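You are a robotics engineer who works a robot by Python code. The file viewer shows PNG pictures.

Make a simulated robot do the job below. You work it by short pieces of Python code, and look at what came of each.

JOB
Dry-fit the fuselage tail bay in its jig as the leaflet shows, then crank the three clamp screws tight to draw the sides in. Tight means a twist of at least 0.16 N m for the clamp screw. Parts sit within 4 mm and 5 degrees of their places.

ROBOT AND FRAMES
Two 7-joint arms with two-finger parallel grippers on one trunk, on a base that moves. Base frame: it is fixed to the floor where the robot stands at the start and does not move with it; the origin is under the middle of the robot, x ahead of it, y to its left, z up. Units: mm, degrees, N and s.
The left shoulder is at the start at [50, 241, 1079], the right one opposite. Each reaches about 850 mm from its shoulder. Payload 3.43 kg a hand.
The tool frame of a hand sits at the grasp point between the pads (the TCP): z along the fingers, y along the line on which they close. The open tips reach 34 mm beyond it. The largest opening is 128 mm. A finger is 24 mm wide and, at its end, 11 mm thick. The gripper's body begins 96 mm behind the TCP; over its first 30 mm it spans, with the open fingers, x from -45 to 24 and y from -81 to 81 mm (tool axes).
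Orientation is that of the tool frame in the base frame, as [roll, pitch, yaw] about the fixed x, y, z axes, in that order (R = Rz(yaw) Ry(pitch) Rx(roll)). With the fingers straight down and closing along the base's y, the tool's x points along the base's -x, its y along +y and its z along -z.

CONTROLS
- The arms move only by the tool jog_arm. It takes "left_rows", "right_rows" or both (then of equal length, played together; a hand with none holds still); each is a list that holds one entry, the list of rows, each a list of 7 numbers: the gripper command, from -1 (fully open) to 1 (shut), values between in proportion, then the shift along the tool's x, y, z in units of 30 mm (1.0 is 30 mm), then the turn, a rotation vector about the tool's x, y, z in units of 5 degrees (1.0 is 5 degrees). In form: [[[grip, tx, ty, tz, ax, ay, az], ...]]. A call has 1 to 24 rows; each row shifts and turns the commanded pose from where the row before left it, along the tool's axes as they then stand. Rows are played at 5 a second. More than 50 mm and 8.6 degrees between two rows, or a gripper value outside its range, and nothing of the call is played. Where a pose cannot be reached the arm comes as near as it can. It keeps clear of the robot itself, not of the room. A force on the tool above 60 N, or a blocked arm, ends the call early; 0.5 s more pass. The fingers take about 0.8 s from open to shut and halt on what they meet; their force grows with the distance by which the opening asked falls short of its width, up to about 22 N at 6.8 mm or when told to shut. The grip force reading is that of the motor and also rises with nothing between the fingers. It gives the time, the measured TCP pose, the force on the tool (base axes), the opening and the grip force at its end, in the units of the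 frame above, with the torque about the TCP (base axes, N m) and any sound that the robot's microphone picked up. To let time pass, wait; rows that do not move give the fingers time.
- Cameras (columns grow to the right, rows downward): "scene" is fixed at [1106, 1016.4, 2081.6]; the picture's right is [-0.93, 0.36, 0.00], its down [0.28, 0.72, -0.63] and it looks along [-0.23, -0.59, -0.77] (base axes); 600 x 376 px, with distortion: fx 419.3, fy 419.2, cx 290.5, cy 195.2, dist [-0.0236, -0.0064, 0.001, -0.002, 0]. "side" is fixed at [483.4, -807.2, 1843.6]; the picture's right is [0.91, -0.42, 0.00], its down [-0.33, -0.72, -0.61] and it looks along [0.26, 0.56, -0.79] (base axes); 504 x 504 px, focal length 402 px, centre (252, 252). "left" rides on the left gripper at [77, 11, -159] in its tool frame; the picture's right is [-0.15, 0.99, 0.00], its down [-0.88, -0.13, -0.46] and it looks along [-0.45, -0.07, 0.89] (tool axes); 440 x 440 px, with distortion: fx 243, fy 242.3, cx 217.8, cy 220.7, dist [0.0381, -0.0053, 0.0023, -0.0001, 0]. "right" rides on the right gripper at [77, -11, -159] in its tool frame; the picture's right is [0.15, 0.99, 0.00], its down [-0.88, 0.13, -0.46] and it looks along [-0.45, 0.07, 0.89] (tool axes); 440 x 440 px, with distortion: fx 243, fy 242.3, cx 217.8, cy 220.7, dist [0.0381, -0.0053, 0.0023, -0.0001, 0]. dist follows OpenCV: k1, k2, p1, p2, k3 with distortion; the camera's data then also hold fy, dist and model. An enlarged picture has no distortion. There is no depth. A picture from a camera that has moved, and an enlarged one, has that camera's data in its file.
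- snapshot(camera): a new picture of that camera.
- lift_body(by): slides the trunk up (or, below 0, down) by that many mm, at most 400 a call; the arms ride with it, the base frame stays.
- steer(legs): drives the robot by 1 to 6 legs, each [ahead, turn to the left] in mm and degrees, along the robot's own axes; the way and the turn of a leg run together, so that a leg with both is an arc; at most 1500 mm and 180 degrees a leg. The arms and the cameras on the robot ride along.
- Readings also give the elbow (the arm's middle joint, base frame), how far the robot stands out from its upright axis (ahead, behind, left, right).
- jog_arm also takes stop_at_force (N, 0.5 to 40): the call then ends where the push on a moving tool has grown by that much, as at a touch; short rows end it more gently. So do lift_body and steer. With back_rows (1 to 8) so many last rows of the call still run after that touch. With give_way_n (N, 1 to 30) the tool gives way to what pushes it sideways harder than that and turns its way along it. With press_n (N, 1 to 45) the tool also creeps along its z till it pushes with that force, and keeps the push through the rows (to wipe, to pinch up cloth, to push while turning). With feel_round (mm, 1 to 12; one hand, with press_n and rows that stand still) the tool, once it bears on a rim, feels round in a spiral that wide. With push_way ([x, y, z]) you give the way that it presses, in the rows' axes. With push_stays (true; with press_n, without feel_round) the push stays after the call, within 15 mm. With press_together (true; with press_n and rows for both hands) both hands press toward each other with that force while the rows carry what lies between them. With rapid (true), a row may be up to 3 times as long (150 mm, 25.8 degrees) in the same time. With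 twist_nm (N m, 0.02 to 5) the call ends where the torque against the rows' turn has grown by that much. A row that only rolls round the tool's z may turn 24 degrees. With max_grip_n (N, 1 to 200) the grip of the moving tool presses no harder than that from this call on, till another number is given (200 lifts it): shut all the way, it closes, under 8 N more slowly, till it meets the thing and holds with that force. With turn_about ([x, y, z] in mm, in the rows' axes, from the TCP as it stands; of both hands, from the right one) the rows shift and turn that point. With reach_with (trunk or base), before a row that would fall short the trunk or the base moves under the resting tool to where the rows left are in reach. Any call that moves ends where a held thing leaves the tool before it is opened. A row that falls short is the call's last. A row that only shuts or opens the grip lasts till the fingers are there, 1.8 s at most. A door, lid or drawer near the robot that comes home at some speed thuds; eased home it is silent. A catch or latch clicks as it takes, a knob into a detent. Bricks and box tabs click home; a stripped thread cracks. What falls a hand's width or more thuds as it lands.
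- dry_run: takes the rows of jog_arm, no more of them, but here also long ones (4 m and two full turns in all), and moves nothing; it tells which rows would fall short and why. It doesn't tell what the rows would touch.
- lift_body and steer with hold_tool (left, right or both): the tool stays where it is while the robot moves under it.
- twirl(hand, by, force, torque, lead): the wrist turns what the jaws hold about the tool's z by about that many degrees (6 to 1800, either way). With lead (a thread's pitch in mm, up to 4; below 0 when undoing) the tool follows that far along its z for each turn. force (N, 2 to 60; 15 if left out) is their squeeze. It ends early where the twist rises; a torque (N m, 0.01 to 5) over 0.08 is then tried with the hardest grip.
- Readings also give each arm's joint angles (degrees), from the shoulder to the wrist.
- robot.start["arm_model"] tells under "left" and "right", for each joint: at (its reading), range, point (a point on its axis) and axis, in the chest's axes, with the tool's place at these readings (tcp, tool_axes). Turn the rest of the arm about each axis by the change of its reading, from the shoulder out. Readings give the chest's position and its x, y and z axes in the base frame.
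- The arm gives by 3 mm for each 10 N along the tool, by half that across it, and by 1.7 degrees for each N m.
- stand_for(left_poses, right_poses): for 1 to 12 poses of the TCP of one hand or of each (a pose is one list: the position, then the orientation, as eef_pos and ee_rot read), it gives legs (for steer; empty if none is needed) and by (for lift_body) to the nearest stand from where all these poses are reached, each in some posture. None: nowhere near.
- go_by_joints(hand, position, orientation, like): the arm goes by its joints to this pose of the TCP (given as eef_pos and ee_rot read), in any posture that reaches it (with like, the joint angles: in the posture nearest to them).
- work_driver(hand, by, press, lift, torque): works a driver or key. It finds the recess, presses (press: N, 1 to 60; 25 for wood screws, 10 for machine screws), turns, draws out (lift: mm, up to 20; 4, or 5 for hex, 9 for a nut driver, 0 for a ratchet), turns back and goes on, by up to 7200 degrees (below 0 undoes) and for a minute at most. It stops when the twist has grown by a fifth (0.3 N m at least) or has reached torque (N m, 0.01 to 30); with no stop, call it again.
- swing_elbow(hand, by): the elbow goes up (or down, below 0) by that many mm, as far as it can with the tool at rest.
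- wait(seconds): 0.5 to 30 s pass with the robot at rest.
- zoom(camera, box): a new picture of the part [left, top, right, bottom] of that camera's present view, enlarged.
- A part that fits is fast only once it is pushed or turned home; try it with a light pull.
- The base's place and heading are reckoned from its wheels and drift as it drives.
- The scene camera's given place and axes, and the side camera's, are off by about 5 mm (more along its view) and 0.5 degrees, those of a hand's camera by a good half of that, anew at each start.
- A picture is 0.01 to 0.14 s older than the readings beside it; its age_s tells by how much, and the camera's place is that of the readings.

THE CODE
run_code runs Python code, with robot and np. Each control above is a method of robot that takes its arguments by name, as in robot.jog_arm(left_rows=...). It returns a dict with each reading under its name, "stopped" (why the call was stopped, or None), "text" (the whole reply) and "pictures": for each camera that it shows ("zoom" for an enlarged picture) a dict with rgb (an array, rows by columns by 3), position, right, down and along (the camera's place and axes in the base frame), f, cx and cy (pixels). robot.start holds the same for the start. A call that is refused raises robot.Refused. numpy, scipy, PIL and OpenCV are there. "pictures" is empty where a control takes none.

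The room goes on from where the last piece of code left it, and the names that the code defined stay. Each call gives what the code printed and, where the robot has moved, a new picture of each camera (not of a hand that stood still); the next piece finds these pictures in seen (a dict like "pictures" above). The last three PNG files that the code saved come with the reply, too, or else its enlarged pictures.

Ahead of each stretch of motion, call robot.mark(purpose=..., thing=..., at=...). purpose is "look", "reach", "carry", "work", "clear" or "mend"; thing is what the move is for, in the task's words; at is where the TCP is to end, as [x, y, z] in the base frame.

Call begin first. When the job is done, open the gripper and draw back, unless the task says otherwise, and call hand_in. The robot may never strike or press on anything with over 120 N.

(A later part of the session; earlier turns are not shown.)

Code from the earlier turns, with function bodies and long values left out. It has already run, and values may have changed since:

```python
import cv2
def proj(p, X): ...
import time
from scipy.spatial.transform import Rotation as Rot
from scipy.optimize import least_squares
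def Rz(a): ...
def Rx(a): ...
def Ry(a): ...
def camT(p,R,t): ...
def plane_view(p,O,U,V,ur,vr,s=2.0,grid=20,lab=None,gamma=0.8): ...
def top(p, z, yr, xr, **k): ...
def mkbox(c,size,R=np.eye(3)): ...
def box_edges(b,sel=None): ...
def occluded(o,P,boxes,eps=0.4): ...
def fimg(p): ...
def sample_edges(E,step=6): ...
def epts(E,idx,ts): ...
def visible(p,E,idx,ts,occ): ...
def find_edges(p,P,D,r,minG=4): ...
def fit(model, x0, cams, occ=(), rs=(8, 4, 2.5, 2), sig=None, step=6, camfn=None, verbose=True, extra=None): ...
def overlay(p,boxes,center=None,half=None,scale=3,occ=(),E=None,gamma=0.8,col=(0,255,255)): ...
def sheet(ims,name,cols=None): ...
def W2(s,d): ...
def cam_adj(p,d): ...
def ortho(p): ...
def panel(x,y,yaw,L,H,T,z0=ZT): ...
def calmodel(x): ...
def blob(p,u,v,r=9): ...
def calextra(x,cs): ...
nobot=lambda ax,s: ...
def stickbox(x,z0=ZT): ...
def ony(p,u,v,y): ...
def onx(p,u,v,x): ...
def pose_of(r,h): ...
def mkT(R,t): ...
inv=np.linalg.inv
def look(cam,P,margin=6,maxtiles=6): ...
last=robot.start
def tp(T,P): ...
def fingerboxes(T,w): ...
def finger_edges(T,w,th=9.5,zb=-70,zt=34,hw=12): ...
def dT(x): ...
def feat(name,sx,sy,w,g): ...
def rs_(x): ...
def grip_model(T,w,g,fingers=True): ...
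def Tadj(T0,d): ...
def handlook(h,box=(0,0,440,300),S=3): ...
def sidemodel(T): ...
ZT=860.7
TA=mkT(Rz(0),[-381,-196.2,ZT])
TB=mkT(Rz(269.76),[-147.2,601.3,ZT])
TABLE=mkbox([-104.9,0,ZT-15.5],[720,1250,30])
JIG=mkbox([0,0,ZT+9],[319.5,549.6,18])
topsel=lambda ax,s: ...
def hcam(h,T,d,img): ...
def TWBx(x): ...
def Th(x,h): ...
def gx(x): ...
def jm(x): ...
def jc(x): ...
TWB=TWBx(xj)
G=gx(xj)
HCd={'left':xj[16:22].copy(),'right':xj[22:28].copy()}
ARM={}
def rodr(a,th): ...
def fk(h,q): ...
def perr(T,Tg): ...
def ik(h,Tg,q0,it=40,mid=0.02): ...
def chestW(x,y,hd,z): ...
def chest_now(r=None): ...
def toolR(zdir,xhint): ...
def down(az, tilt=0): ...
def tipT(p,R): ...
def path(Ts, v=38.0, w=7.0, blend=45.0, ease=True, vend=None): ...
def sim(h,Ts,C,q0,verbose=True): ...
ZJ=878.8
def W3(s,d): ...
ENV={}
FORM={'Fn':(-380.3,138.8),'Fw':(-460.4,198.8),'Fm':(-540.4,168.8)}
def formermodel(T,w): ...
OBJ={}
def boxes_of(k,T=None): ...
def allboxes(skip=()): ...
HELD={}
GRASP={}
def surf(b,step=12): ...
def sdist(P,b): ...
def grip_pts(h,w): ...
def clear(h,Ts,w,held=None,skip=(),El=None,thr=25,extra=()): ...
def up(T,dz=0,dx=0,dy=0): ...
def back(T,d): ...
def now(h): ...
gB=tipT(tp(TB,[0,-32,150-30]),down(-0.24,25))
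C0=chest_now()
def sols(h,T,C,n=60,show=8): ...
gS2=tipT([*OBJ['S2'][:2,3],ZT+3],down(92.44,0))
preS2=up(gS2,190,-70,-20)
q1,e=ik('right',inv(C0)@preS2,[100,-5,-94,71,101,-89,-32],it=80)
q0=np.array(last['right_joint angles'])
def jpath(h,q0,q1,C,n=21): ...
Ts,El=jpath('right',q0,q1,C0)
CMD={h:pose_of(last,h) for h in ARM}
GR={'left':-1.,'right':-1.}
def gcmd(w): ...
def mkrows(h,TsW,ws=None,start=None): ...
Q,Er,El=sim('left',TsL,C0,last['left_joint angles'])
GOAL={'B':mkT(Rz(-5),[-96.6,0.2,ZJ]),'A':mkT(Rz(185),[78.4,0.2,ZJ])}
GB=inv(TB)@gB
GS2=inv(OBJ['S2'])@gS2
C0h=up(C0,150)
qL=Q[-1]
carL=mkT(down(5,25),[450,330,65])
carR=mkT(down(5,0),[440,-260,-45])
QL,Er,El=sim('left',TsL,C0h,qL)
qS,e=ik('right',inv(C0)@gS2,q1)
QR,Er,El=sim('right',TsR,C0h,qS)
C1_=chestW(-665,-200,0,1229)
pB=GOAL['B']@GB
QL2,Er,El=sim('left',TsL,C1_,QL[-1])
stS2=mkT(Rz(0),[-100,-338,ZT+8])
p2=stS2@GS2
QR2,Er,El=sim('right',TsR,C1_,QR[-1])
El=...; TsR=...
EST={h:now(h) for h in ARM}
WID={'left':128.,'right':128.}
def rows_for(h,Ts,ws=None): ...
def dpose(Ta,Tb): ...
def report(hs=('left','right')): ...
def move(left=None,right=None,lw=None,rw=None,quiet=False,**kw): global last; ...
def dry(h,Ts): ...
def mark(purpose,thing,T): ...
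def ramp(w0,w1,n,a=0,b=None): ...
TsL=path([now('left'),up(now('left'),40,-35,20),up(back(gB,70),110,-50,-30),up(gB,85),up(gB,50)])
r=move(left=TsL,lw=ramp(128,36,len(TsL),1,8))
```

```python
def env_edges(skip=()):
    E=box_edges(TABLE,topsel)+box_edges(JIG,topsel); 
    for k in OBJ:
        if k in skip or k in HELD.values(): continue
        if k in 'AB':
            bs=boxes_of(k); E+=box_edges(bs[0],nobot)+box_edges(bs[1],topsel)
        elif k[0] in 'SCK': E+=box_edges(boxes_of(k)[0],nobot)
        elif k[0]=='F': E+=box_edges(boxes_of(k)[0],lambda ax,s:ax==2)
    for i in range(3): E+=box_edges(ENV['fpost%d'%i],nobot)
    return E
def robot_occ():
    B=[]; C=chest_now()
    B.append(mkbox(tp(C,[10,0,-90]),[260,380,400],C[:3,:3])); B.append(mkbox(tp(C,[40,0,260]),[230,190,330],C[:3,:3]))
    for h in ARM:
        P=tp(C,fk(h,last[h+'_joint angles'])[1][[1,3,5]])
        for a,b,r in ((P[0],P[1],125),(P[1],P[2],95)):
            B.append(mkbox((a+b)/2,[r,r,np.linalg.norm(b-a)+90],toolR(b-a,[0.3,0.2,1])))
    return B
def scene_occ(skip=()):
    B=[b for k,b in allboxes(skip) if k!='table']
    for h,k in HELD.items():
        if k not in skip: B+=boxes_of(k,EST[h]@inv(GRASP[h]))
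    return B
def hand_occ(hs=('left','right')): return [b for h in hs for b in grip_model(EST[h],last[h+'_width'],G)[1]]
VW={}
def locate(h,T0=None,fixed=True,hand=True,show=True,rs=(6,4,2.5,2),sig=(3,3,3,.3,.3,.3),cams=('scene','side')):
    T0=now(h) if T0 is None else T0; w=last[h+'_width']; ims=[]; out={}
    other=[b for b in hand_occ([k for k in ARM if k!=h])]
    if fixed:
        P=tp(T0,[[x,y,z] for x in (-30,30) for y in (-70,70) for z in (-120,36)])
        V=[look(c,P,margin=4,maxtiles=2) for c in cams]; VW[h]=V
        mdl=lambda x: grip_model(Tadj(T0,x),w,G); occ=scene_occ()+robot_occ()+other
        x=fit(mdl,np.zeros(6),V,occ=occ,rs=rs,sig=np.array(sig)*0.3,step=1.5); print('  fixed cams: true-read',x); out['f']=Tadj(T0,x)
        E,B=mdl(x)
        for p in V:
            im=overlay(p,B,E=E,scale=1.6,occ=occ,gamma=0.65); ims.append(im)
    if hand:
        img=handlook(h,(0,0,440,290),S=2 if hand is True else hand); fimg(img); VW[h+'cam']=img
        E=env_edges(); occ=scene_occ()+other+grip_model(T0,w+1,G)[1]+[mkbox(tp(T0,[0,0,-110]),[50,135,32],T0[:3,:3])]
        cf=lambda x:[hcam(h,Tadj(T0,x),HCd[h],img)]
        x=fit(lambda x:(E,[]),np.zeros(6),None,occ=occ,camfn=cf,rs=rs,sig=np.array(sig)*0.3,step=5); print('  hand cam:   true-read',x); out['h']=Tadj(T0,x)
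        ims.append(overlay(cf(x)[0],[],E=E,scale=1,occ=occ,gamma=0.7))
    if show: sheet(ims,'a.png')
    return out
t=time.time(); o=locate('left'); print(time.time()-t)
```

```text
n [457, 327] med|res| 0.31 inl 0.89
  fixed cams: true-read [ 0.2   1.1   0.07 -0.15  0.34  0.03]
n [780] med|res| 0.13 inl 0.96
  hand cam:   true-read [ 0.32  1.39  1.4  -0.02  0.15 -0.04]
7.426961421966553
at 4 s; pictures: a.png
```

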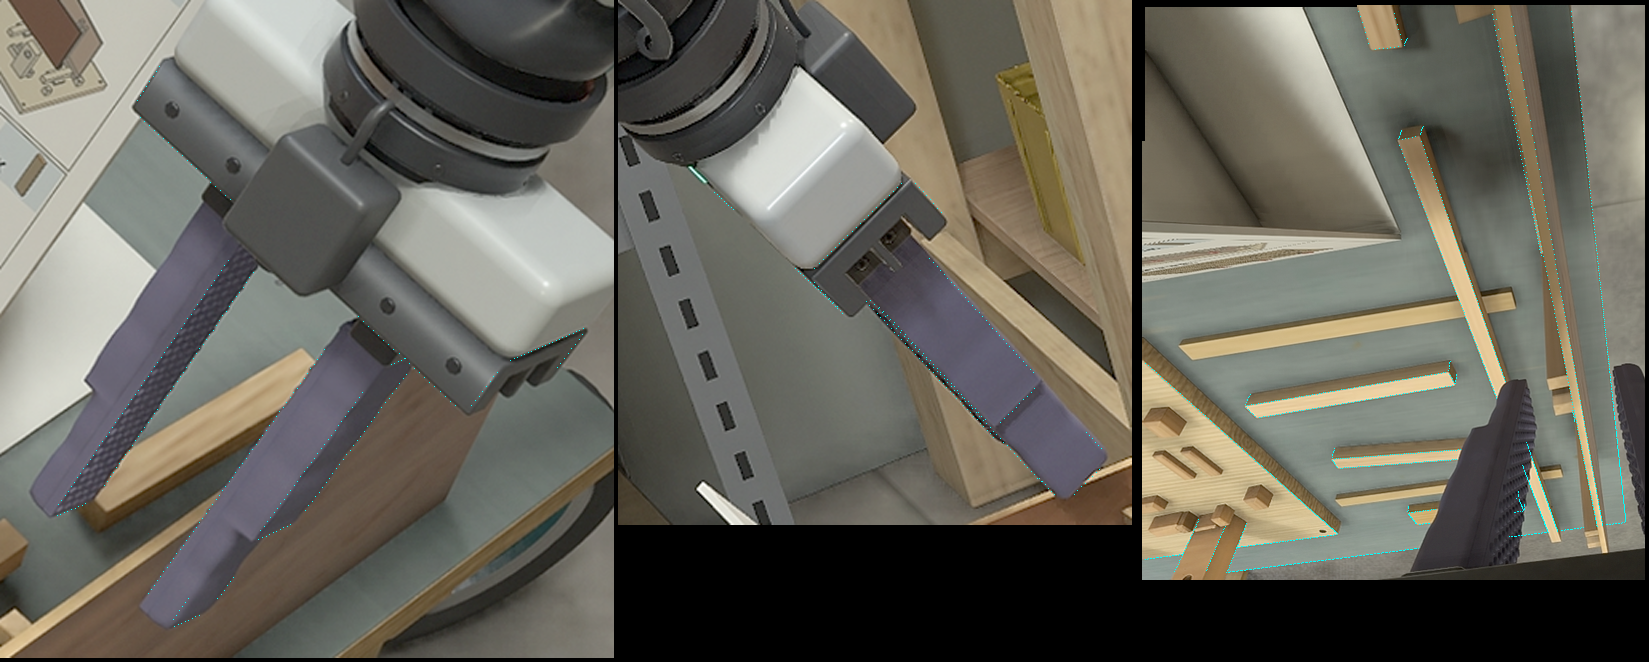

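```python
def Tmean(Ts,w=None):
    return mkT(Rot.from_matrix([T[:3,:3] for T in Ts]).mean(w).as_matrix(),np.average([T[:3,3] for T in Ts],0,w))
EST['left']=Tmean([o['f'],o['h'],now('left')],[2,2,1])
Ts=path([EST['left'],gB],v=20)
move(left=Ts,lw=ramp(36,22,len(Ts)))
move(left=[gB],lw=0)
```

```text
t 4.8 stopped: None | chest [-889.2  210.9 1079.4] []
  left [-193.6  601.8 1014. ] read-est [-0.1  0.3  2.5 -0.2 -0.3  0.4] w 21.9 gf 0.1 F [-0.3 -0.1 -0.5] M [-0.01  0.    0.  ] q [128, 62, -121, 65, -82, 75, -165] elb [-583.  657. 1168.]
t 5.6 stopped: None | chest [-889.3  210.9 1079.4] []
  left [-193.7  602.  1014. ] read-est [-0.1  0.5  2.5 -0.2 -0.3  0.3] w 3.7 gf 22.2 F [0.7 0.1 0.3] M [ 0.04 -0.   -0.08] q [128, 62, -121, 65, -82, 75, -166] elb [-583.  657. 1168.]
at 6 s; pictures: scene, left, side
```

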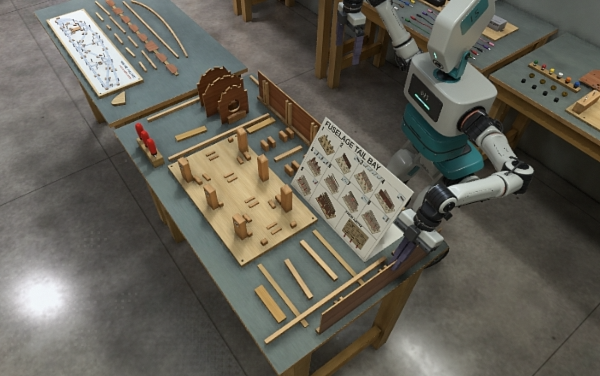

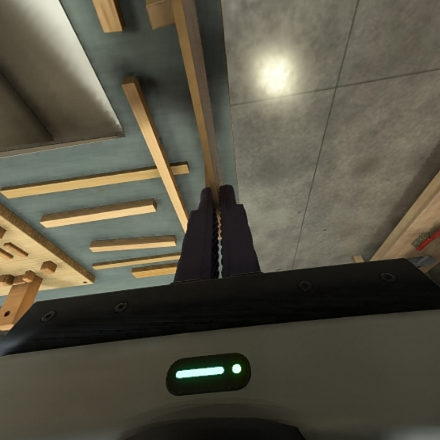

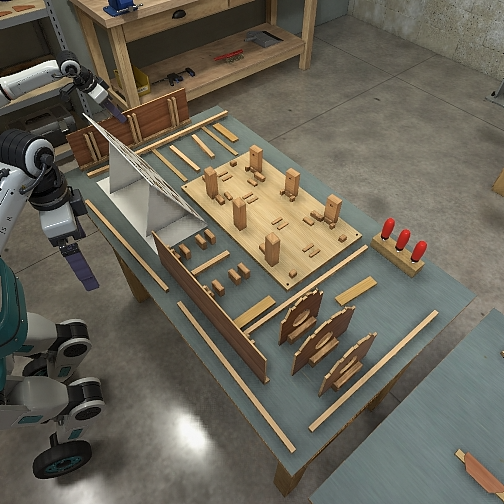

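```python
HELD['left']='B'; EST['left']=now('left'); GRASP['left']=inv(TB)@EST['left']
C0=chest_now(); q0=np.array(last['right_joint angles'])
def devi(Ts):
    P=np.array([T[:3,3] for T in Ts]); a,b=P[0],P[-1]; t=np.clip((P-a)@(b-a)/((b-a)@(b-a)),0,1)
    return np.linalg.norm(P-a-t[:,None]*(b-a),axis=1).max(), min(a[2],b[2])-P[:,2].min()
for p in ([-502,164,1088],[-530,120,1070],[-540,60,1060],[-540,0,1060]):
    for seed in ([100,-5,-94,71,101,-89,-32],[135,5,-115,75,135,-90,-30],[80,0,-60,75,100,-110,-30]):
        T=mkT(gS2[:3,:3],p); q1,e=ik('right',inv(C0)@T,seed,it=80,mid=0.0)
        Ts,El=jpath('right',q0,q1,C0); print(p,q1.round(0),round(e,1),np.round(devi(Ts)))
```

```text
[-502, 164, 1088] [ 118.    1.  -80.   75.  116. -106.  -27.] 0.0 [287.  35.]
[-502, 164, 1088] [ 137.    0. -105.   75.  139.  -91.  -38.] 0.0 [262.   0.]
[-502, 164, 1088] [ 111.   -1.  -70.   75.  107. -114.  -24.] 0.0 [300.  56.]
[-530, 120, 1070] [ 117.   11.  -80.   89.  117. -104.  -23.] 0.0 [271.  12.]
[-530, 120, 1070] [ 139.   10. -106.   89.  138.  -87.  -36.] 0.0 [246.   0.]
[-530, 120, 1070] [ 108.    9.  -68.   89.  109. -114.  -19.] 0.0 [284.  35.]
[-540, 60, 1060] [ 116.   22.  -81.   98.  117. -105.  -26.] 0.0 [266.   5.]
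[-540, 60, 1060] [ 139.   20. -109.   98.  135.  -86.  -39.] 0.0 [244.   0.]
[-540, 60, 1060] [ 106.   20.  -68.   98.  110. -114.  -22.] 0.0 [277.  25.]
[-540, 0, 1060] [ 116.   31.  -82.  100.  117. -107.  -33.] 0.0 [270.  10.]
[-540, 0, 1060] [ 140.   29. -112.  100.  133.  -89.  -45.] 0.0 [251.   0.]
[-540, 0, 1060] [ 107.   29.  -70.  100.  111. -114.  -29.] 0.0 [278.  22.]
at 6 s; pictures: none, as the robot has not moved
```

```python
for p,az in (([-570,-200,1080],45),([-570,-200,1120],20),([-590,-220,1100],30),([-560,-150,1100],45),([-560,-100,1100],45),([-600,-250,1120],30)):
    for seed in ([110,50,-90,100,110,-100,0],[140,40,-115,100,135,-90,0]):
        T=mkT(down(az),p); q1,e=ik('right',inv(C0)@T,seed,it=80,mid=0.0)
        Ts,El=jpath('right',q0,q1,C0); print(p,az,q1.round(0),round(e,1),np.round(devi(Ts)))
```

```text
[-570, -200, 1080] 45 [ 124.   57.  -91.   96.  112. -115.  -16.] 0.0 [236.  33.]
[-570, -200, 1080] 45 [ 144.   54. -119.   96.  121. -104.  -22.] 0.0 [232.  34.]
[-570, -200, 1120] 20 [ 137.   52. -104.   89.  119. -114.    5.] 0.0 [230.  55.]
[-570, -200, 1120] 20 [ 149.   49. -122.   89.  126. -107.   -0.] 0.0 [224.  56.]
[-590, -220, 1100] 30 [ 136.   59. -104.   94.  117. -114.   -6.] 0.0 [211.  42.]
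[-590, -220, 1100] 30 [ 149.   56. -122.   94.  122. -107.  -10.] 0.0 [208.  45.]
[-560, -150, 1100] 45 [ 135.   49. -103.   95.  121. -109.  -12.] 0.0 [257.  36.]
[-560, -150, 1100] 45 [ 144.   47. -117.   95.  126. -103.  -16.] 0.0 [255.  35.]
[-560, -100, 1100] 45 [ 122.   45.  -84.   98.  119. -114.    1.] 0.0 [275.  32.]
[-560, -100, 1100] 45 [ 145.   42. -115.   98.  130. -100.   -9.] 0.0 [265.  22.]
[-600, -250, 1120] 30 [ 148.   58. -118.   89.  119. -113.  -15.] 0.0 [191.  60.]
[-600, -250, 1120] 30 [ 151.   57. -121.   89.  120. -112.  -15.] 0.0 [190.  61.]
at 6 s; pictures: none, as the robot has not moved
```

```python
def gojoints(h,T,like=None):
    global last
    Tb=inv(TWB)@T
    kw={} if like is None else dict(like=[float(v) for v in like])
    last=robot.go_by_joints(hand=h,position=Tb[:3,3].tolist(),orientation=Rot.from_matrix(Tb[:3,:3]).as_euler('xyz',degrees=True).tolist(),**kw)
    EST[h]=T; report([h]); return last
T=mkT(down(85),[-570,80,1090]); q1,e=ik('right',inv(C0)@T,[125,15,-95,90,125,-95,-30],it=80,mid=0.0); print(q1,e)
mark('reach','stringer at the near edge',gS2)
try:
    r=gojoints('right',T,q1); print(r['text'])
except robot.Refused as ex: print('refused',ex)
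```

```text
[131.71  21.13 -91.85  98.35 130.58 -97.08 -20.41] 2.853030935633581e-07
refused it found no way there; nothing moved
at 6 s; pictures: scene, side
```

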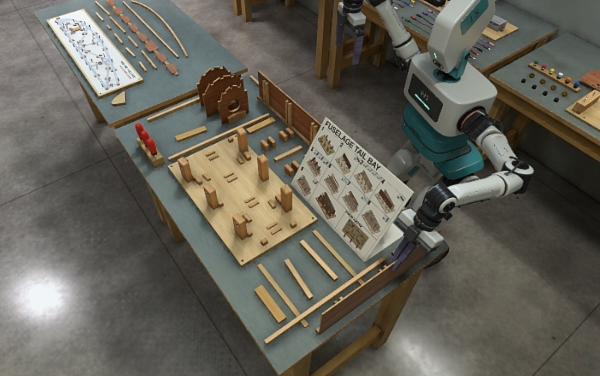

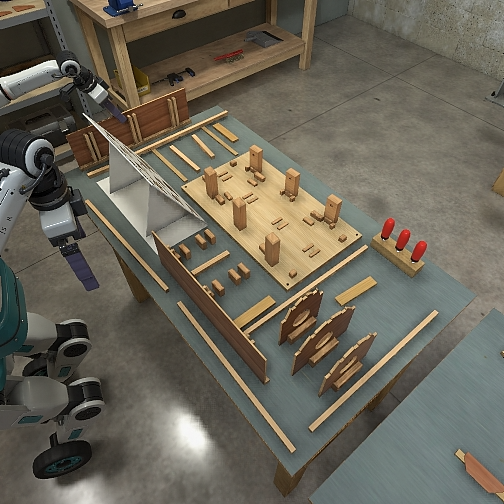

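```python
from scipy.optimize import minimize
Rg=ARM['right']['rng']
def cost(q):
    Ts,El=jpath('right',q0,q,C0,11); d,s=devi(Ts); T=Ts[-1]
    c=np.linalg.norm(T[:3,3]-np.array([-520,100,1080]))+3*np.degrees(Rot.from_matrix(T[:3,:3]@down(60).T).magnitude())
    return c+10*max(0,d-170)+10*max(0,s-25)+20*max(0,q[1]-72)+10*np.maximum(0,8-np.minimum(q-Rg[:,0],Rg[:,1]-q)).sum()+5*max(0,1040-T[2,3])+5*max(0,70-q[0])
best=None
for seed in ([70,70,-30,90,120,-105,0],[110,65,-80,95,115,-105,0],[140,65,-110,95,120,-100,0]):
    s_=minimize(cost,seed,method='Powell',options=dict(maxiter=12,xtol=0.3,ftol=1e-3))
    Ts,El=jpath('right',q0,s_.x,C0); print(s_.x.round(0),round(s_.fun),np.round(devi(Ts)),Ts[-1][:3,3].round(0),Ts[-1][:3,2].round(2))
    if best is None or s_.fun<best[0]: best=(s_.fun,s_.x)
q1=best[1]; Ts,El=jpath('right',q0,q1,C0); clear('right',Ts,128,El=El,thr=120); Tmid=Ts[-1]
TsR=path([Tmid,up(gS2,170,-70,-30),up(gS2,50,-4)]); Q,Er,El=sim('right',TsR,C0,q1); clear('right',TsR,ramp(128,30,len(TsR),0,6),El=El,thr=50)
```

```text
[ 76.  60. -36. 125. 139. -83.   2.] 311 [171.   0.] [-659.   33. 1100.] [-0.    0.79 -0.62]
[ 159.   66.  -92.  134.  156. -110.    6.] 359 [172.   0.] [-801.  -67. 1097.] [-0. -0. -1.]
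[ 70.  62. -29. 133. 120. -70.   2.] 280 [170.   5.] [-610.   45. 1102.] [ 0.34  0.77 -0.54]
   near: 
right rows 15 maxerr 0.0 margin [ 62.  18.  63.  12.  45.   6. 140.] end q [100.  -5. -84.  69.  98. -98. -32.] elbow z min 1046
   near: body-leafs157 28.6@14, fing-S2 37.0@14, body-leaf0 47.9@13, body-leaft157 48.4@14
at 6 s; pictures: none, as the robot has not moved
```

```python
try:
    r=gojoints('right',Tmid,q1); print(r['text'])
except robot.Refused as ex: print('refused',ex)
```

```text
t 9.8 stopped: None | chest [-889.7  212.4 1084.4] []
  right [-610.    45.8 1101.6] read-est [-0.2  0.7 -0.4 -0.1 -0.1  0.4] w 128.0 gf 0.2 F [-0.2  0.3 -0.9] M [ 0.01 -0.    0.  ] q [78, 68, -41, 134, 124, -63, -4] elb [-845. -341. 1073.]
t: 9.8
left_eef_pos: [575.1, 552.8, 1013.3]
left_ee_rot: [-179.8, 25.3, -165.6]
left_wrist_force: [-0.1, 0.2, 0.2]
left_ft_torque: [0.04, -0.03, 0.01]
left_width: 3.7
left_grip_force: 22.2
left_joint angles: [127.6, 62.2, -121.6, 65.7, -82.1, 74.5, -165.2]
left_elbow: [183.4, 507.1, 1177.2]
right_eef_pos: [312.1, -90.3, 1100.9]
right_ee_rot: [170.9, 56.9, -110.0]
right_wrist_force: [-0.3, 0.2, -0.9]
right_ft_torque: [0.01, 0.0, 0.0]
right_width: 128.0
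right_grip_force: 0.2
right_joint angles: [78.2, 67.9, -41.1, 134.1, 124.4, -63.0, -3.7]
right_elbow: [181.6, -523.8, 1072.7]
trunk travel left (down, up): [-250.0, 151.0]
robot x, y, heading: [-0.6, 0.7, -0.0]
stands out: [603.0, 280.0, 611.0, 593.0]
chest position: [-0.5, 0.5, 1083.7]
chest axes: [[1.0, 0.0, 0.0], [0.0, 1.0, 0.0], [0.0, 0.0, 1.0]]
at 10 s; pictures: scene, right, side
```

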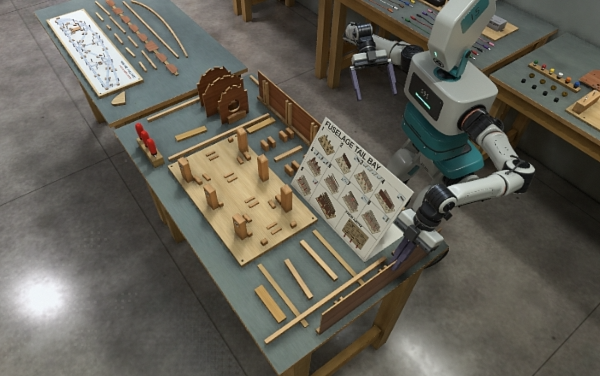

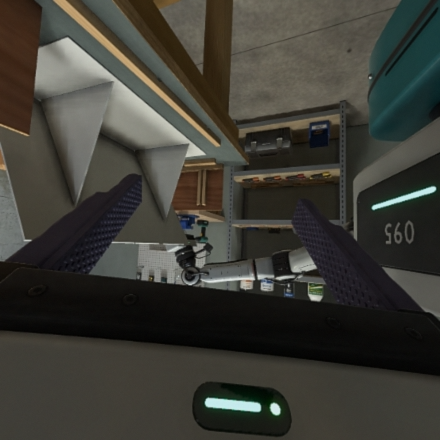

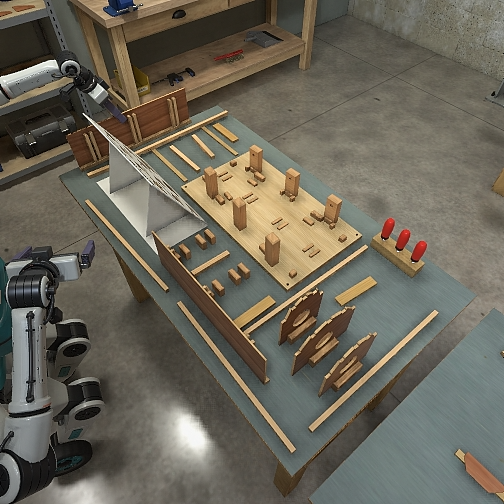

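```python
C0=chest_now(); EST['right']=now('right')
TsR=path([EST['right'],up(gS2,150,-60,-25),up(gS2,40,-2)]); Q,Er,El=sim('right',TsR,C0,last['right_joint angles']); ws=ramp(128,34,len(TsR),0,6); clear('right',TsR,ws,El=El,thr=50)
if dry('right',TsR+[gS2]):
    move(right=TsR,rw=ws); o=locate('right')
```

```text
right rows 15 maxerr 0.0 margin [ 62.  18.  60.  12.  42.  11. 140.] end q [100.  -5. -87.  70.  99. -96. -32.] elbow z min 1074
   near: body-leafs157 25.3@14, fing-S2 28.2@14, body-leaft157 38.6@14, fing-table 43.5@14, fing-leafs157 45.6@14, fing-leaf1 48.9@14
dry: every row is in reach
t 13.1 stopped: None | chest [-889.8  212.  1079.3] []
  right [-432.6  183.   938.2] read-est [ 1.4 -1.   0.5  0.2  0.3 -0.6] w 34.2 gf 0.1 F [ 0.6  0.  -0.1] M [0.01 0.02 0.  ] q [102, -5, -89, 69, 102, -95, -32] elb [-601.  -64. 1145.]
n [29, 258] med|res| 0.15 inl 0.97
  fixed cams: true-read [ 0.18 -0.18 -0.27  0.03  0.01  0.31]
n [106] med|res| 0.08 inl 0.95
  hand cam:   true-read [-0.69 16.65 -2.17  0.01  0.01  0.08]
at 13 s; pictures: scene, right, side, a.png
```

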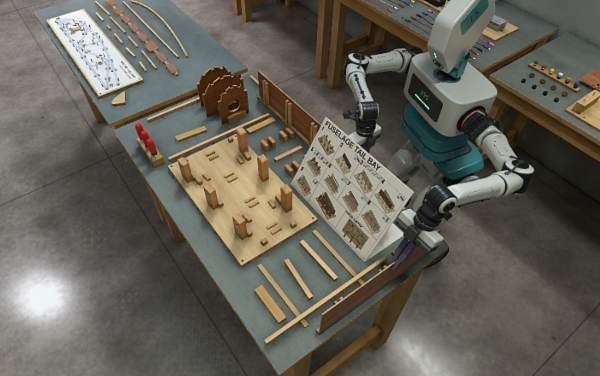

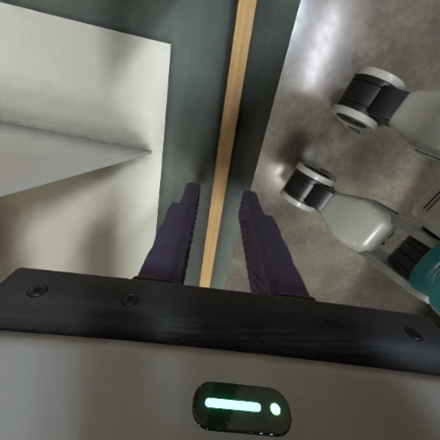

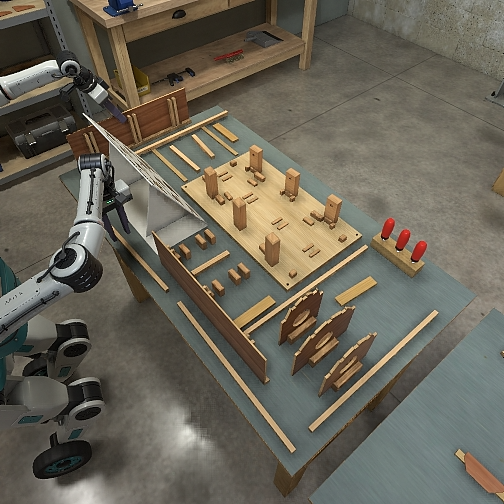

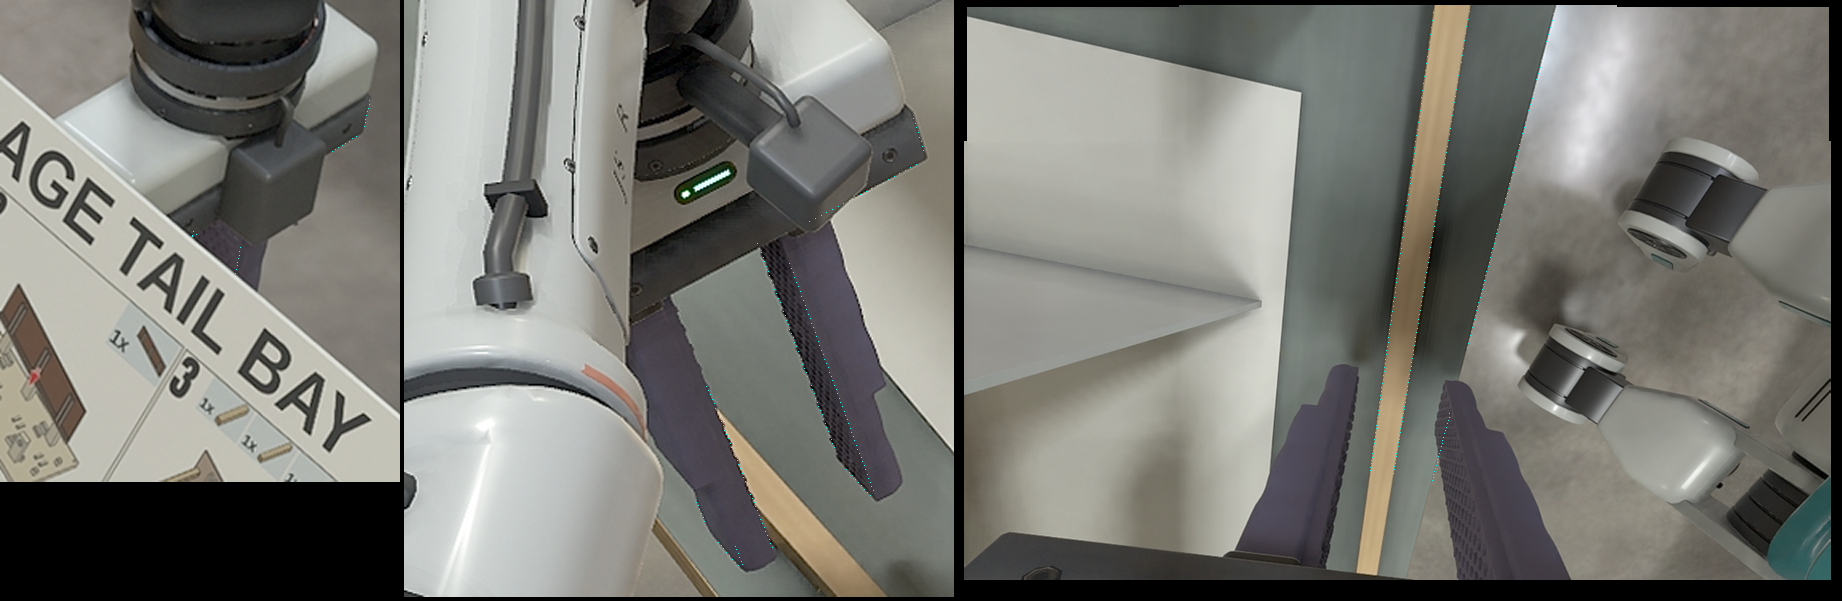

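```python
EST['right']=Tmean([o['f'],EST['right']],[2,1])
Ts=path([EST['right'],up(gS2,1)],v=20)
move(right=Ts,rw=ramp(34,28,len(Ts)))
move(right=[Ts[-1]],rw=0)
if 8<last['right_width']<14:
    HELD['right']='S2'; GRASP['right']=inv(OBJ['S2'])@now('right')
    mark('carry','rear side panel',up(now('left'),150))
    last=robot.lift_body(by=150)
    for h in ARM: EST[h]=now(h)
    report(); print(last['stands out'],last['trunk travel left (down, up)'])
```

```text
t 15.0 stopped: None | chest [-889.3  211.6 1082.6] []
  right [-431.6  182.9  900. ] read-est [ 0.4 -1.   1.3 -0.4 -0.2 -0. ] w 32.2 gf 0.0 F [ 0.7  0.6 -0.1] M [ 0.04 -0.02  0.  ] q [99, -5, -92, 71, 99, -91, -32] elb [-597.  -65. 1129.]
t 15.8 stopped: None | chest [-889.3  211.6 1082.6] []
  right [-431.2  182.8  900. ] read-est [ 0.8 -1.1  1.3 -0.   0.1 -0. ] w 10.9 gf 22.3 F [-0.5  0.2 -2. ] M [0.07 0.   0.  ] q [99, -5, -92, 71, 99, -91, -32] elb [-600.  -70. 1129.]
t 18.3 stopped: None | chest [-888.5  213.3 1231. ] []
  left [-191.9  601.4 1161.9] read-est [0. 0. 0. 0. 0. 0.] w 3.7 gf 21.8 F [-0.1  0.3 -2.7] M [0.05 0.09 0.  ] q [128, 62, -122, 65, -82, 75, -166] elb [-582.  658. 1323.]
  right [-431.5  182.8 1049.4] read-est [0. 0. 0. 0. 0. 0.] w 10.9 gf 21.8 F [-0.1 -0.2 -1.1] M [-0.02 -0.01  0.03] q [99, -4, -92, 71, 100, -91, -32] elb [-597.  -67. 1280.]
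[604.0, 280.0, 611.0, 295.0] [-400.0, 1.0]
at 18 s; pictures: scene, right, left, side
```

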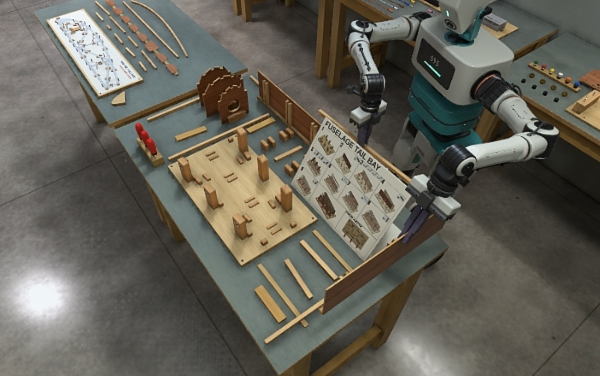

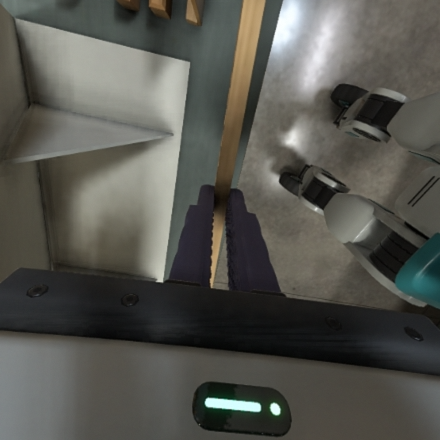

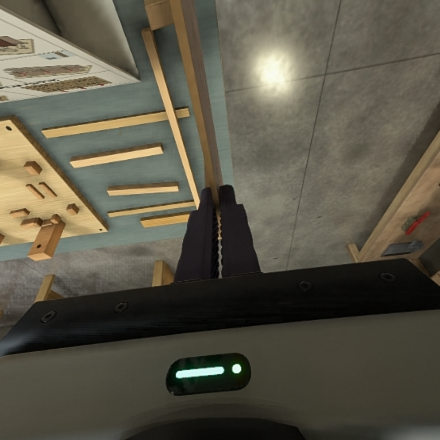

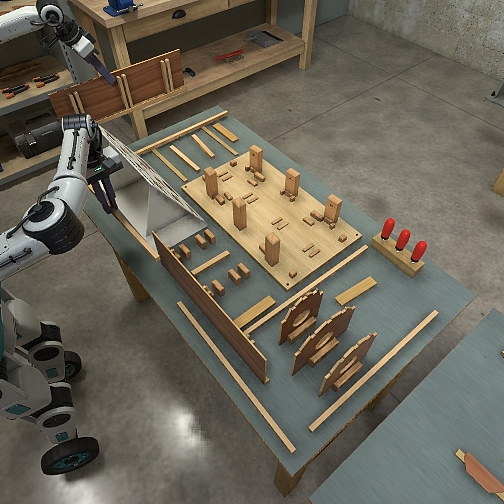

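```python
def obj_edges(k,T):
    bs=boxes_of(k,T)
    if k in 'AB':
        R=T[:3,:3]
        E=box_edges(bs[0],lambda ax,s:not(ax==1 and s.get(0)==1 and s.get(2)==-1))
        E+=box_edges(bs[1],lambda ax,s:(ax==1 and s.get(0)==1) or (ax==2 and s.get(0)==1))
        return E,bs
    if k[0]=='F':
        w=FORM[k][1]; R=T[:3,:3]; ex,ey,ez=R.T
        E=box_edges(bs[0],lambda ax,s:ax==2 or (ax==0 and s.get(2)==-1))
        o=w/4+0.3
        for sy in (-1,1):
            for x0,x1,z in ((-w/2,-w/2+12,121.5),(w/2-12,w/2,121.5),(-o-6,-o+6,151.5),(o-6,o+6,151.5),(-6,6,161.5)):
                E.append((tp(T,[x0,sy*3,z]),tp(T,[x1,sy*3,z]),sy*ey,sy*ey))
            for a in np.arange(0,360,15):
                p0,p1=[[30*np.cos(np.radians(t)),sy*3,71+30*np.sin(np.radians(t))] for t in (a,a+15)]
                E.append((tp(T,p0),tp(T,p1),sy*ey,sy*ey))
        return E,[bs[0],mkbox(tp(T,[0,0,135]),[w*0.6,6,30],R)]
    return box_edges(bs[0]),bs
def objpose(k,T0=None,show=True,rs=(8,5,3,2),sig=(4,4,4,1.5,1.5,1.5),views=None,name='a.png',scale=1,maxtiles=4,cams=('scene','side'),hcams=()):
    hh=[h for h in HELD if HELD[h]==k]
    if T0 is None: T0=now(hh[0])@inv(GRASP[hh[0]]) if hh else OBJ[k]
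    P=np.vstack([surf(b,1000) for b in boxes_of(k,T0)])
    V=views or [look(c,P,margin=4,maxtiles=maxtiles) for c in cams]; VW['obj']=V
    occ=scene_occ(skip=(k,))+robot_occ()+hand_occ()
    mdl=lambda x: obj_edges(k,Tadj(T0,x))
    x=fit(mdl,np.zeros(6),V,occ=occ,rs=rs,sig=np.array(sig)*0.3,step=3); T=Tadj(T0,x)
    print('  ',k,'meas-pred',x,'pos',T[:3,3],'rpy',Rot.from_matrix(T[:3,:3]).as_euler('xyz',degrees=True))
    if show:
        E,B=mdl(x); sheet([overlay(p,B,E=E,scale=scale,occ=occ,gamma=0.7) for p in V],name)
    return T
TBm=objpose('B')
GRASP['left']=inv(TBm)@now('left'); GB=GRASP['left']; GS2=GRASP['right']
C0h=chest_now()
carL=mkT(down(5,25),[450,330,80]); carR=mkT(down(5,0),[440,-260,-30])
TsL=path([EST['left'],up(EST['left'],150,-60),C0h@carL],v=25,w=5); QL,Er,El=sim('left',TsL,C0h,last['left_joint angles']); clear('left',TsL,4,held=('B',inv(GB)),El=El,thr=40)
TsR=path([EST['right'],up(EST['right'],145,-40,-30),C0h@carR]); QR,Er,El=sim('right',TsR,C0h,last['right_joint angles']); clear('right',TsR,12,held=('S2',inv(GS2)),El=El,thr=40)
dry('left',TsL); dry('right',TsR)
def mutual(TsL,TsR,hl=None,hr=None,ElL=None,ElR=None):
    n=max(len(TsL),len(TsR)); best=(1e9,0)
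    from scipy.spatial import cKDTree
    def pts(h,Ts,i,hd,El):
        j=min(i,len(Ts)-1); P=[tp(Ts[j],np.vstack(grip_pts(h,30)))]
        if hd: P.append(tp(Ts[j],np.vstack([surf(b,10) for b in boxes_of(hd,inv(GRASP[h]))])))
        if El is not None:
            s_,e_,w_=El[min(j,len(El)-1)]; u=np.linspace(0,1,12)[:,None]
            for d in np.r_[np.eye(3),-np.eye(3)]: P+=[s_+(e_-s_)*u+65*d,e_+(w_-e_)*u+50*d]
        return np.vstack(P)
    for i in range(n):
        d=cKDTree(pts('left',TsL,i,hl,ElL)).query(pts('right',TsR,i,hr,ElR))[0].min(); best=min(best,(round(d),i))
    print('   hands apart',best)
mutual(TsL,TsR,'B','S2')
```

```text
n [497, 607] med|res| 0.19 inl 0.93
   B meas-pred [-1.74  0.26  0.78 -0.22  0.3   0.27] pos [-147.67  601.18 1009.22] rpy [ -0.5   -0.14 -90.03]
left rows 17 maxerr 0.0 margin [27. 82. 27. 45. 79. 13.  6.] end q [ 142.   59. -101.   99.  -76.  102. -136.] elbow z min 1323
   near: held-leaf0 30.7@16
right rows 21 maxerr 0.0 margin [ 45.  20.  48.  48.  48.  10. 129.] end q [ 125.   49.  -99.   95.  114. -105.   43.] elbow z min 1288
   near: held-leaf0 30.8@11
dry: every row is in reach
dry: every row is in reach
   hands apart (173, 0)
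at 18 s; pictures: scene, side, a.png
```

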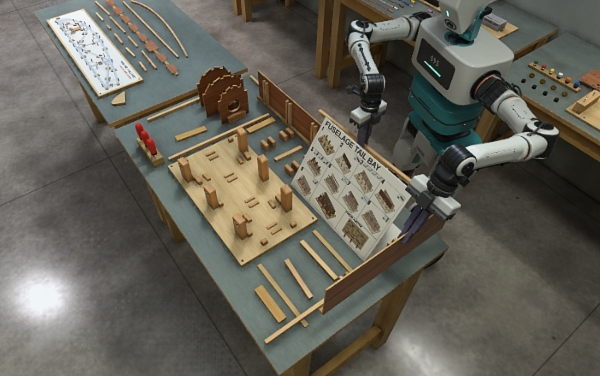

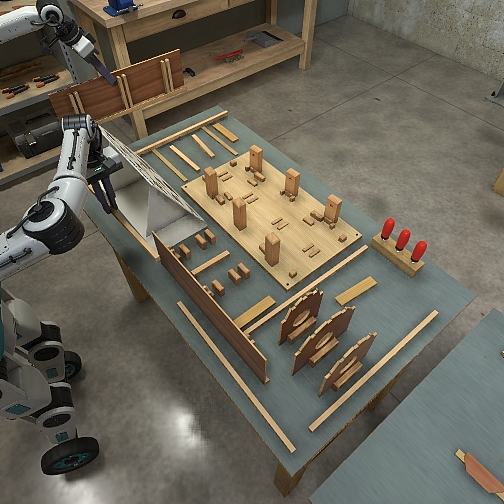

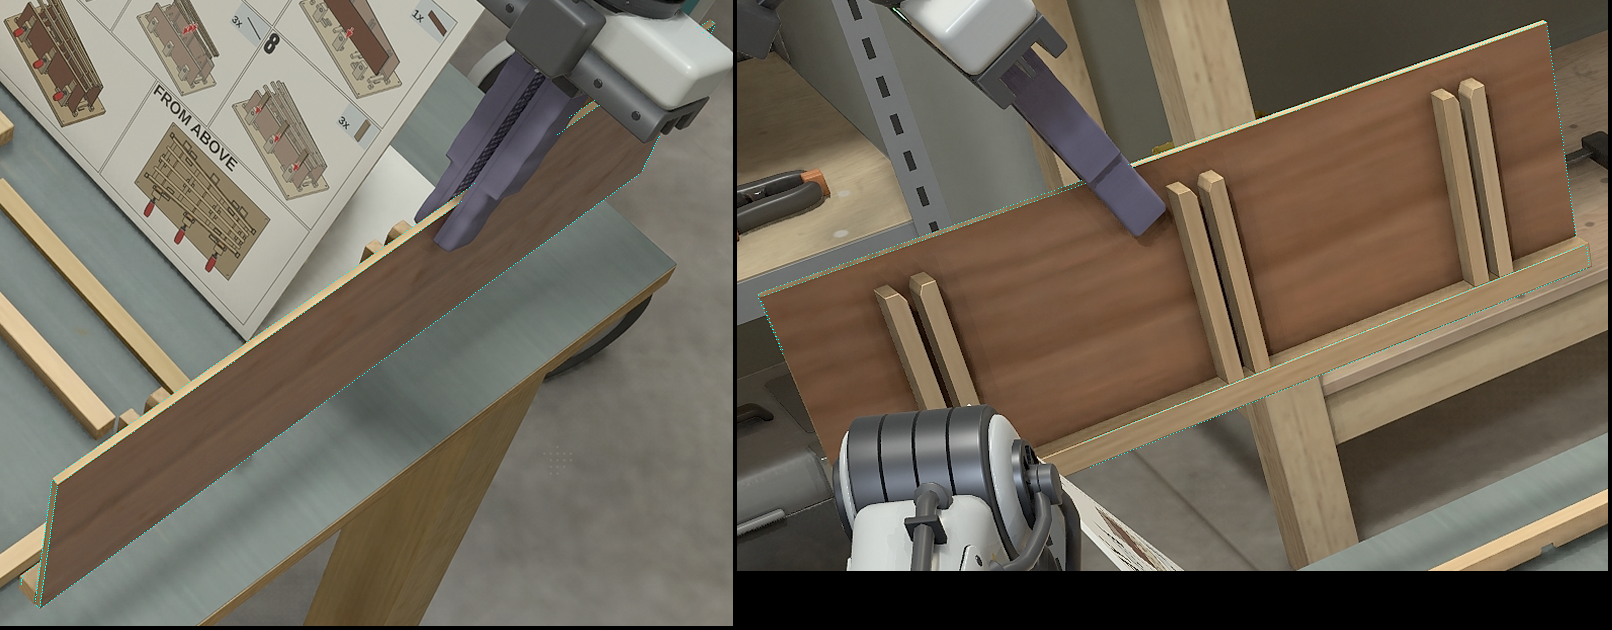

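```python
N1=(-690,-230,0); C1_=chestW(*N1,1230); pB=GOAL['B']@GB
mark('carry','rear side panel',pB)
move(left=TsL,right=TsR)
def base_now():
    x,y,hd=last['robot x, y, heading']; T=TWB@mkT(Rz(hd),[x,y,0]); return T[0,3],T[1,3],np.degrees(np.arctan2(T[1,0],T[0,0]))
def integ(s,legs,n=1):
    x,y,hd=s; out=[]
    for d,a in legs:
        for _ in range(n):
            d_,a_=d/n,np.radians(a/n); c=d_ if abs(a_)<1e-9 else 2*d_/a_*np.sin(a_/2)
            x+=c*np.cos(np.radians(hd)+a_/2); y+=c*np.sin(np.radians(hd)+a_/2); hd+=a/n; out.append((x,y,hd))
    return np.array(out)
def drive(legs,**kw):
    global last
    last=robot.steer(legs=[[float(a),float(b)] for a,b in legs],**kw)
    for h in ARM: EST[h]=now(h)
    print('base',np.round(base_now(),1),'stands out',last['stands out']); report()
s0=base_now()
def legs_(p): th=N1[2]-(s0[2]+p[0]); return [[30,p[0]],[p[1],0],[70*np.radians(th),th],[60,0]]
p=least_squares(lambda p:integ(s0,legs_(p))[-1,:2]-N1[:2],[-60,350]).x; legs=legs_(p); print(np.round(legs,1),integ(s0,legs))
if not last['stopped'] and last['left_width']>2.5 and last['right_width']>8:
    drive(legs); print(last['text'])
```

```text
t 22.9 stopped: None | chest [-888.9  213.3 1230.7] []
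  left [-372.3  418.  1311.8] read-est [-2.4 -1.4  1.1  0.2 -0.3 -0.3] w 3.7 gf 22.3 F [-0.  -0.4 -2.2] M [-0.01  0.12 -0.03] q [150, 57, -111, 99, -72, 98, -137] elb [-625.  651. 1385.]
  right [-529.  -150.3 1200.3] read-est [-0.8 -1.2 -0.6 -0.1 -0.  -0.2] w 10.9 gf 22.1 F [0.4 0.5 0.2] M [ 0.01 -0.01 -0.02] q [120, 49, -93, 95, 112, -108, 44] elb [-772. -295. 1337.]
[[ 30.  -67.3]
 [365.1   0. ]
 [100.   81.9]
 [ 60.    0. ]] [[-870.9   191.51  -81.87]
 [-819.3  -169.9   -81.87]
 [-750.   -230.      0.  ]
 [-690.   -230.      0.  ]]
base [-685.  -237.8    0.3] stands out [489.0, 280.0, 561.0, 525.0]
t 32.5 stopped: None | chest [-683.3 -235.  1228.5] []
  left [-233.8   95.8 1310. ] read-est [0. 0. 0. 0. 0. 0.] w 3.7 gf 22.5 F [ 0.7 -0.2 -2.8] M [-0.02  0.15  0.01] q [150, 57, -111, 98, -72, 98, -137] elb [-538.  258. 1384.]
  right [-242.8 -492.9 1198.8] read-est [0. 0. 0. 0. 0. 0.] w 10.9 gf 22.4 F [0.  0.1 0.2] M [-0.02  0.01 -0.01] q [120, 49, -92, 95, 112, -108, 44] elb [-446. -697. 1335.]
t: 32.5
left_eef_pos: [663.6, 52.8, 1309.3]
left_ee_rot: [179.8, 24.8, -160.6]
left_wrist_force: [0.7, 0.0, -2.8]
left_ft_torque: [-0.06, 0.14, 0.01]
left_width: 3.7
left_grip_force: 22.5
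left_joint angles: [150.2, 57.3, -110.9, 98.2, -72.1, 98.2, -137.3]
left_elbow: [328.5, 132.9, 1383.6]
right_eef_pos: [803.2, -519.2, 1198.1]
right_ee_rot: [179.8, 0.1, -160.4]
right_wrist_force: [0.0, 0.1, 0.2]
right_ft_torque: [-0.02, 0.01, -0.01]
right_width: 10.9
right_grip_force: 22.4
right_joint angles: [119.7, 48.9, -92.4, 95.0, 111.8, -107.6, 44.3]
right_elbow: [658.2, -767.8, 1334.4]
trunk travel left (down, up): [-400.0, 1.0]
robot x, y, heading: [311.0, -383.6, 14.9]
stands out: [489.0, 280.0, 561.0, 525.0]
chest position: [311.9, -380.5, 1227.8]
chest axes: [[0.9676, 0.2525, -0.001], [-0.2525, 0.9676, -0.0001], [0.001, 0.0004, 1.0]]
at 32 s; pictures: scene, right, left, side
```

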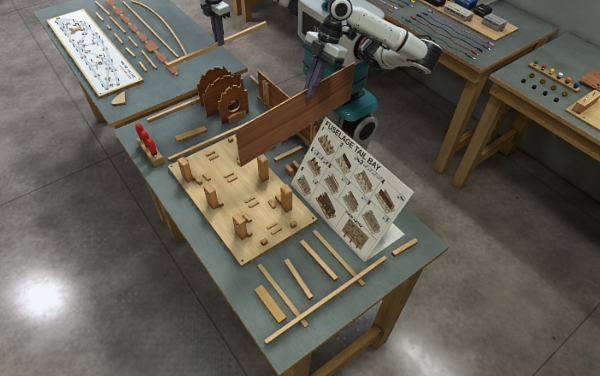

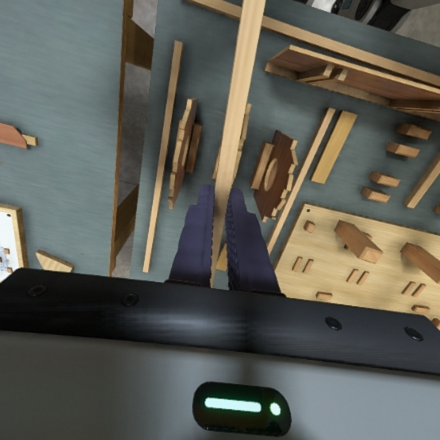

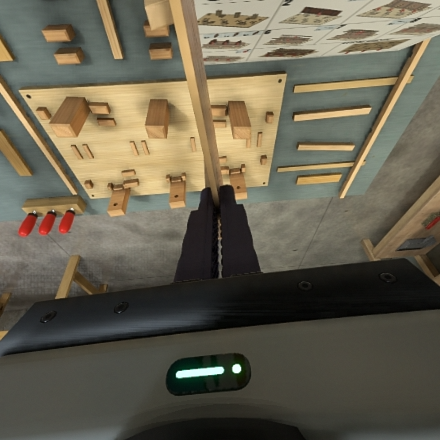

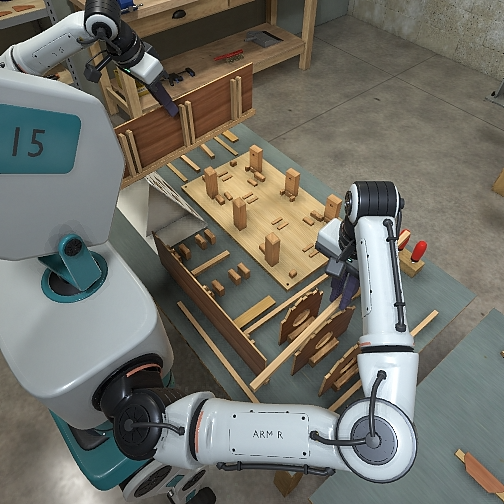

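```python
def gradmag(p,sg):
    g=cv2.GaussianBlur(fimg(p),(0,0),sg); gx=cv2.Sobel(g,cv2.CV_32F,1,0)/8; gy=cv2.Sobel(g,cv2.CV_32F,0,1)/8
    return gx,gy
def reloc(hs=('left','right'),span=40,yspan=3,show=True,coarse=True,apply=True):
    global TWB
    imgs={h:handlook(h,(0,0,440,290),S=2) for h in hs}
    for h in hs: fimg(imgs[h])
    E=env_edges(); piv=np.r_[np.mean([now(h)[:2,3] for h in hs],0),0]
    def D(x): return mkT(np.eye(3),piv+x[:3])@mkT(Rz(x[3]),[0,0,0])@mkT(np.eye(3),-piv)
    def cams(x): return [hcam(h,Tadj(D(x)@now(h),x[4+6*i:10+6*i]),HCd[h],imgs[h]) for i,h in enumerate(hs)]
    def occs(x):
        B=[b for k,b in allboxes() if k!='table']
        for h in ARM:
            T=D(x)@now(h); B+=grip_model(T,last[h+'_width']+1,G)[1]+[mkbox(tp(T,[0,0,-110]),[50,135,32],T[:3,:3])]
            if h in HELD: B+=boxes_of(HELD[h],T@inv(GRASP[h]))
        return B
    x=np.zeros(4+6*len(hs))
    if coarse:
        idx,ts=sample_edges(E,12); P,Dd=epts(E,idx,ts); Dd=Dd/np.linalg.norm(Dd,axis=1)[:,None]; data=[]
        for p in cams(x):
            v=visible(p,E,idx,ts,occs(x)); d=proj(p,P[v]+Dd[v])-proj(p,P[v]); d/=np.linalg.norm(d,axis=1)[:,None]
            data.append((p,P[v],np.stack([-d[:,1],d[:,0]],1),gradmag(p,1.5)))
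        def score(x):
            Di=inv(D(x)); s=0
            for p,Pv,n,(gx_,gy_) in data:
                q=np.round(proj(p,tp(Di,Pv))).astype(int); H,W=gx_.shape[:2]; u=np.clip(q[:,0],0,W-1); v=np.clip(q[:,1],0,H-1)
                s+=np.minimum(np.linalg.norm(gx_[v,u]*n[:,:1]+gy_[v,u]*n[:,1:],axis=1),12).sum()
            return s
        c=[(score(np.array([a,b,0,y])),a,b,y) for a in np.arange(-span,span+1,3) for b in np.arange(-span,span+1,3) for y in np.arange(-yspan,yspan+.01,0.5)]
        c.sort(reverse=True); print('  coarse',[np.round(v,1).tolist() for v in c[:3]],'median',round(c[len(c)//2][0]))
        x[:4]=[c[0][1],c[0][2],0,c[0][3]]
    occ=occs(x)
    x=fit(lambda x:(E,[]),x,None,occ=occ,camfn=cams,rs=(6,4,2.5,2),sig=np.array([10,10,1,2]+[.5,.5,.5,.1,.1,.1]*len(hs))*0.3,step=6); print('  base shift',x[:4],'hands',x[4:])
    if show: sheet([overlay(p,[],E=E,scale=1,occ=occ,gamma=0.7) for p in cams(x)],'a.png')
    if apply:
        TWB=D(x)@TWB
        for h in ARM: EST[h]=now(h)
        print('  base now',np.round(base_now(),1))
t=time.time(); reloc(); print(time.time()-t)
```

```text
coarse [[10996.1, 2.0, 11.0, 0.5], [10682.6, 2.0, 8.0, 0.5], [10586.9, -1.0, 11.0, 0.5]] median 3889
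n [1120, 1052] med|res| 0.14 inl 0.97
  base shift [0.17 9.22 1.13 0.67] hands [-0.05 -0.03  0.31 -0.02  0.04 -0.06  0.05  0.03 -0.04  0.13 -0.02 -0.13]
  base now [-684.3 -233.8    1. ]
13.516087770462036
at 32 s; pictures: a.png
```

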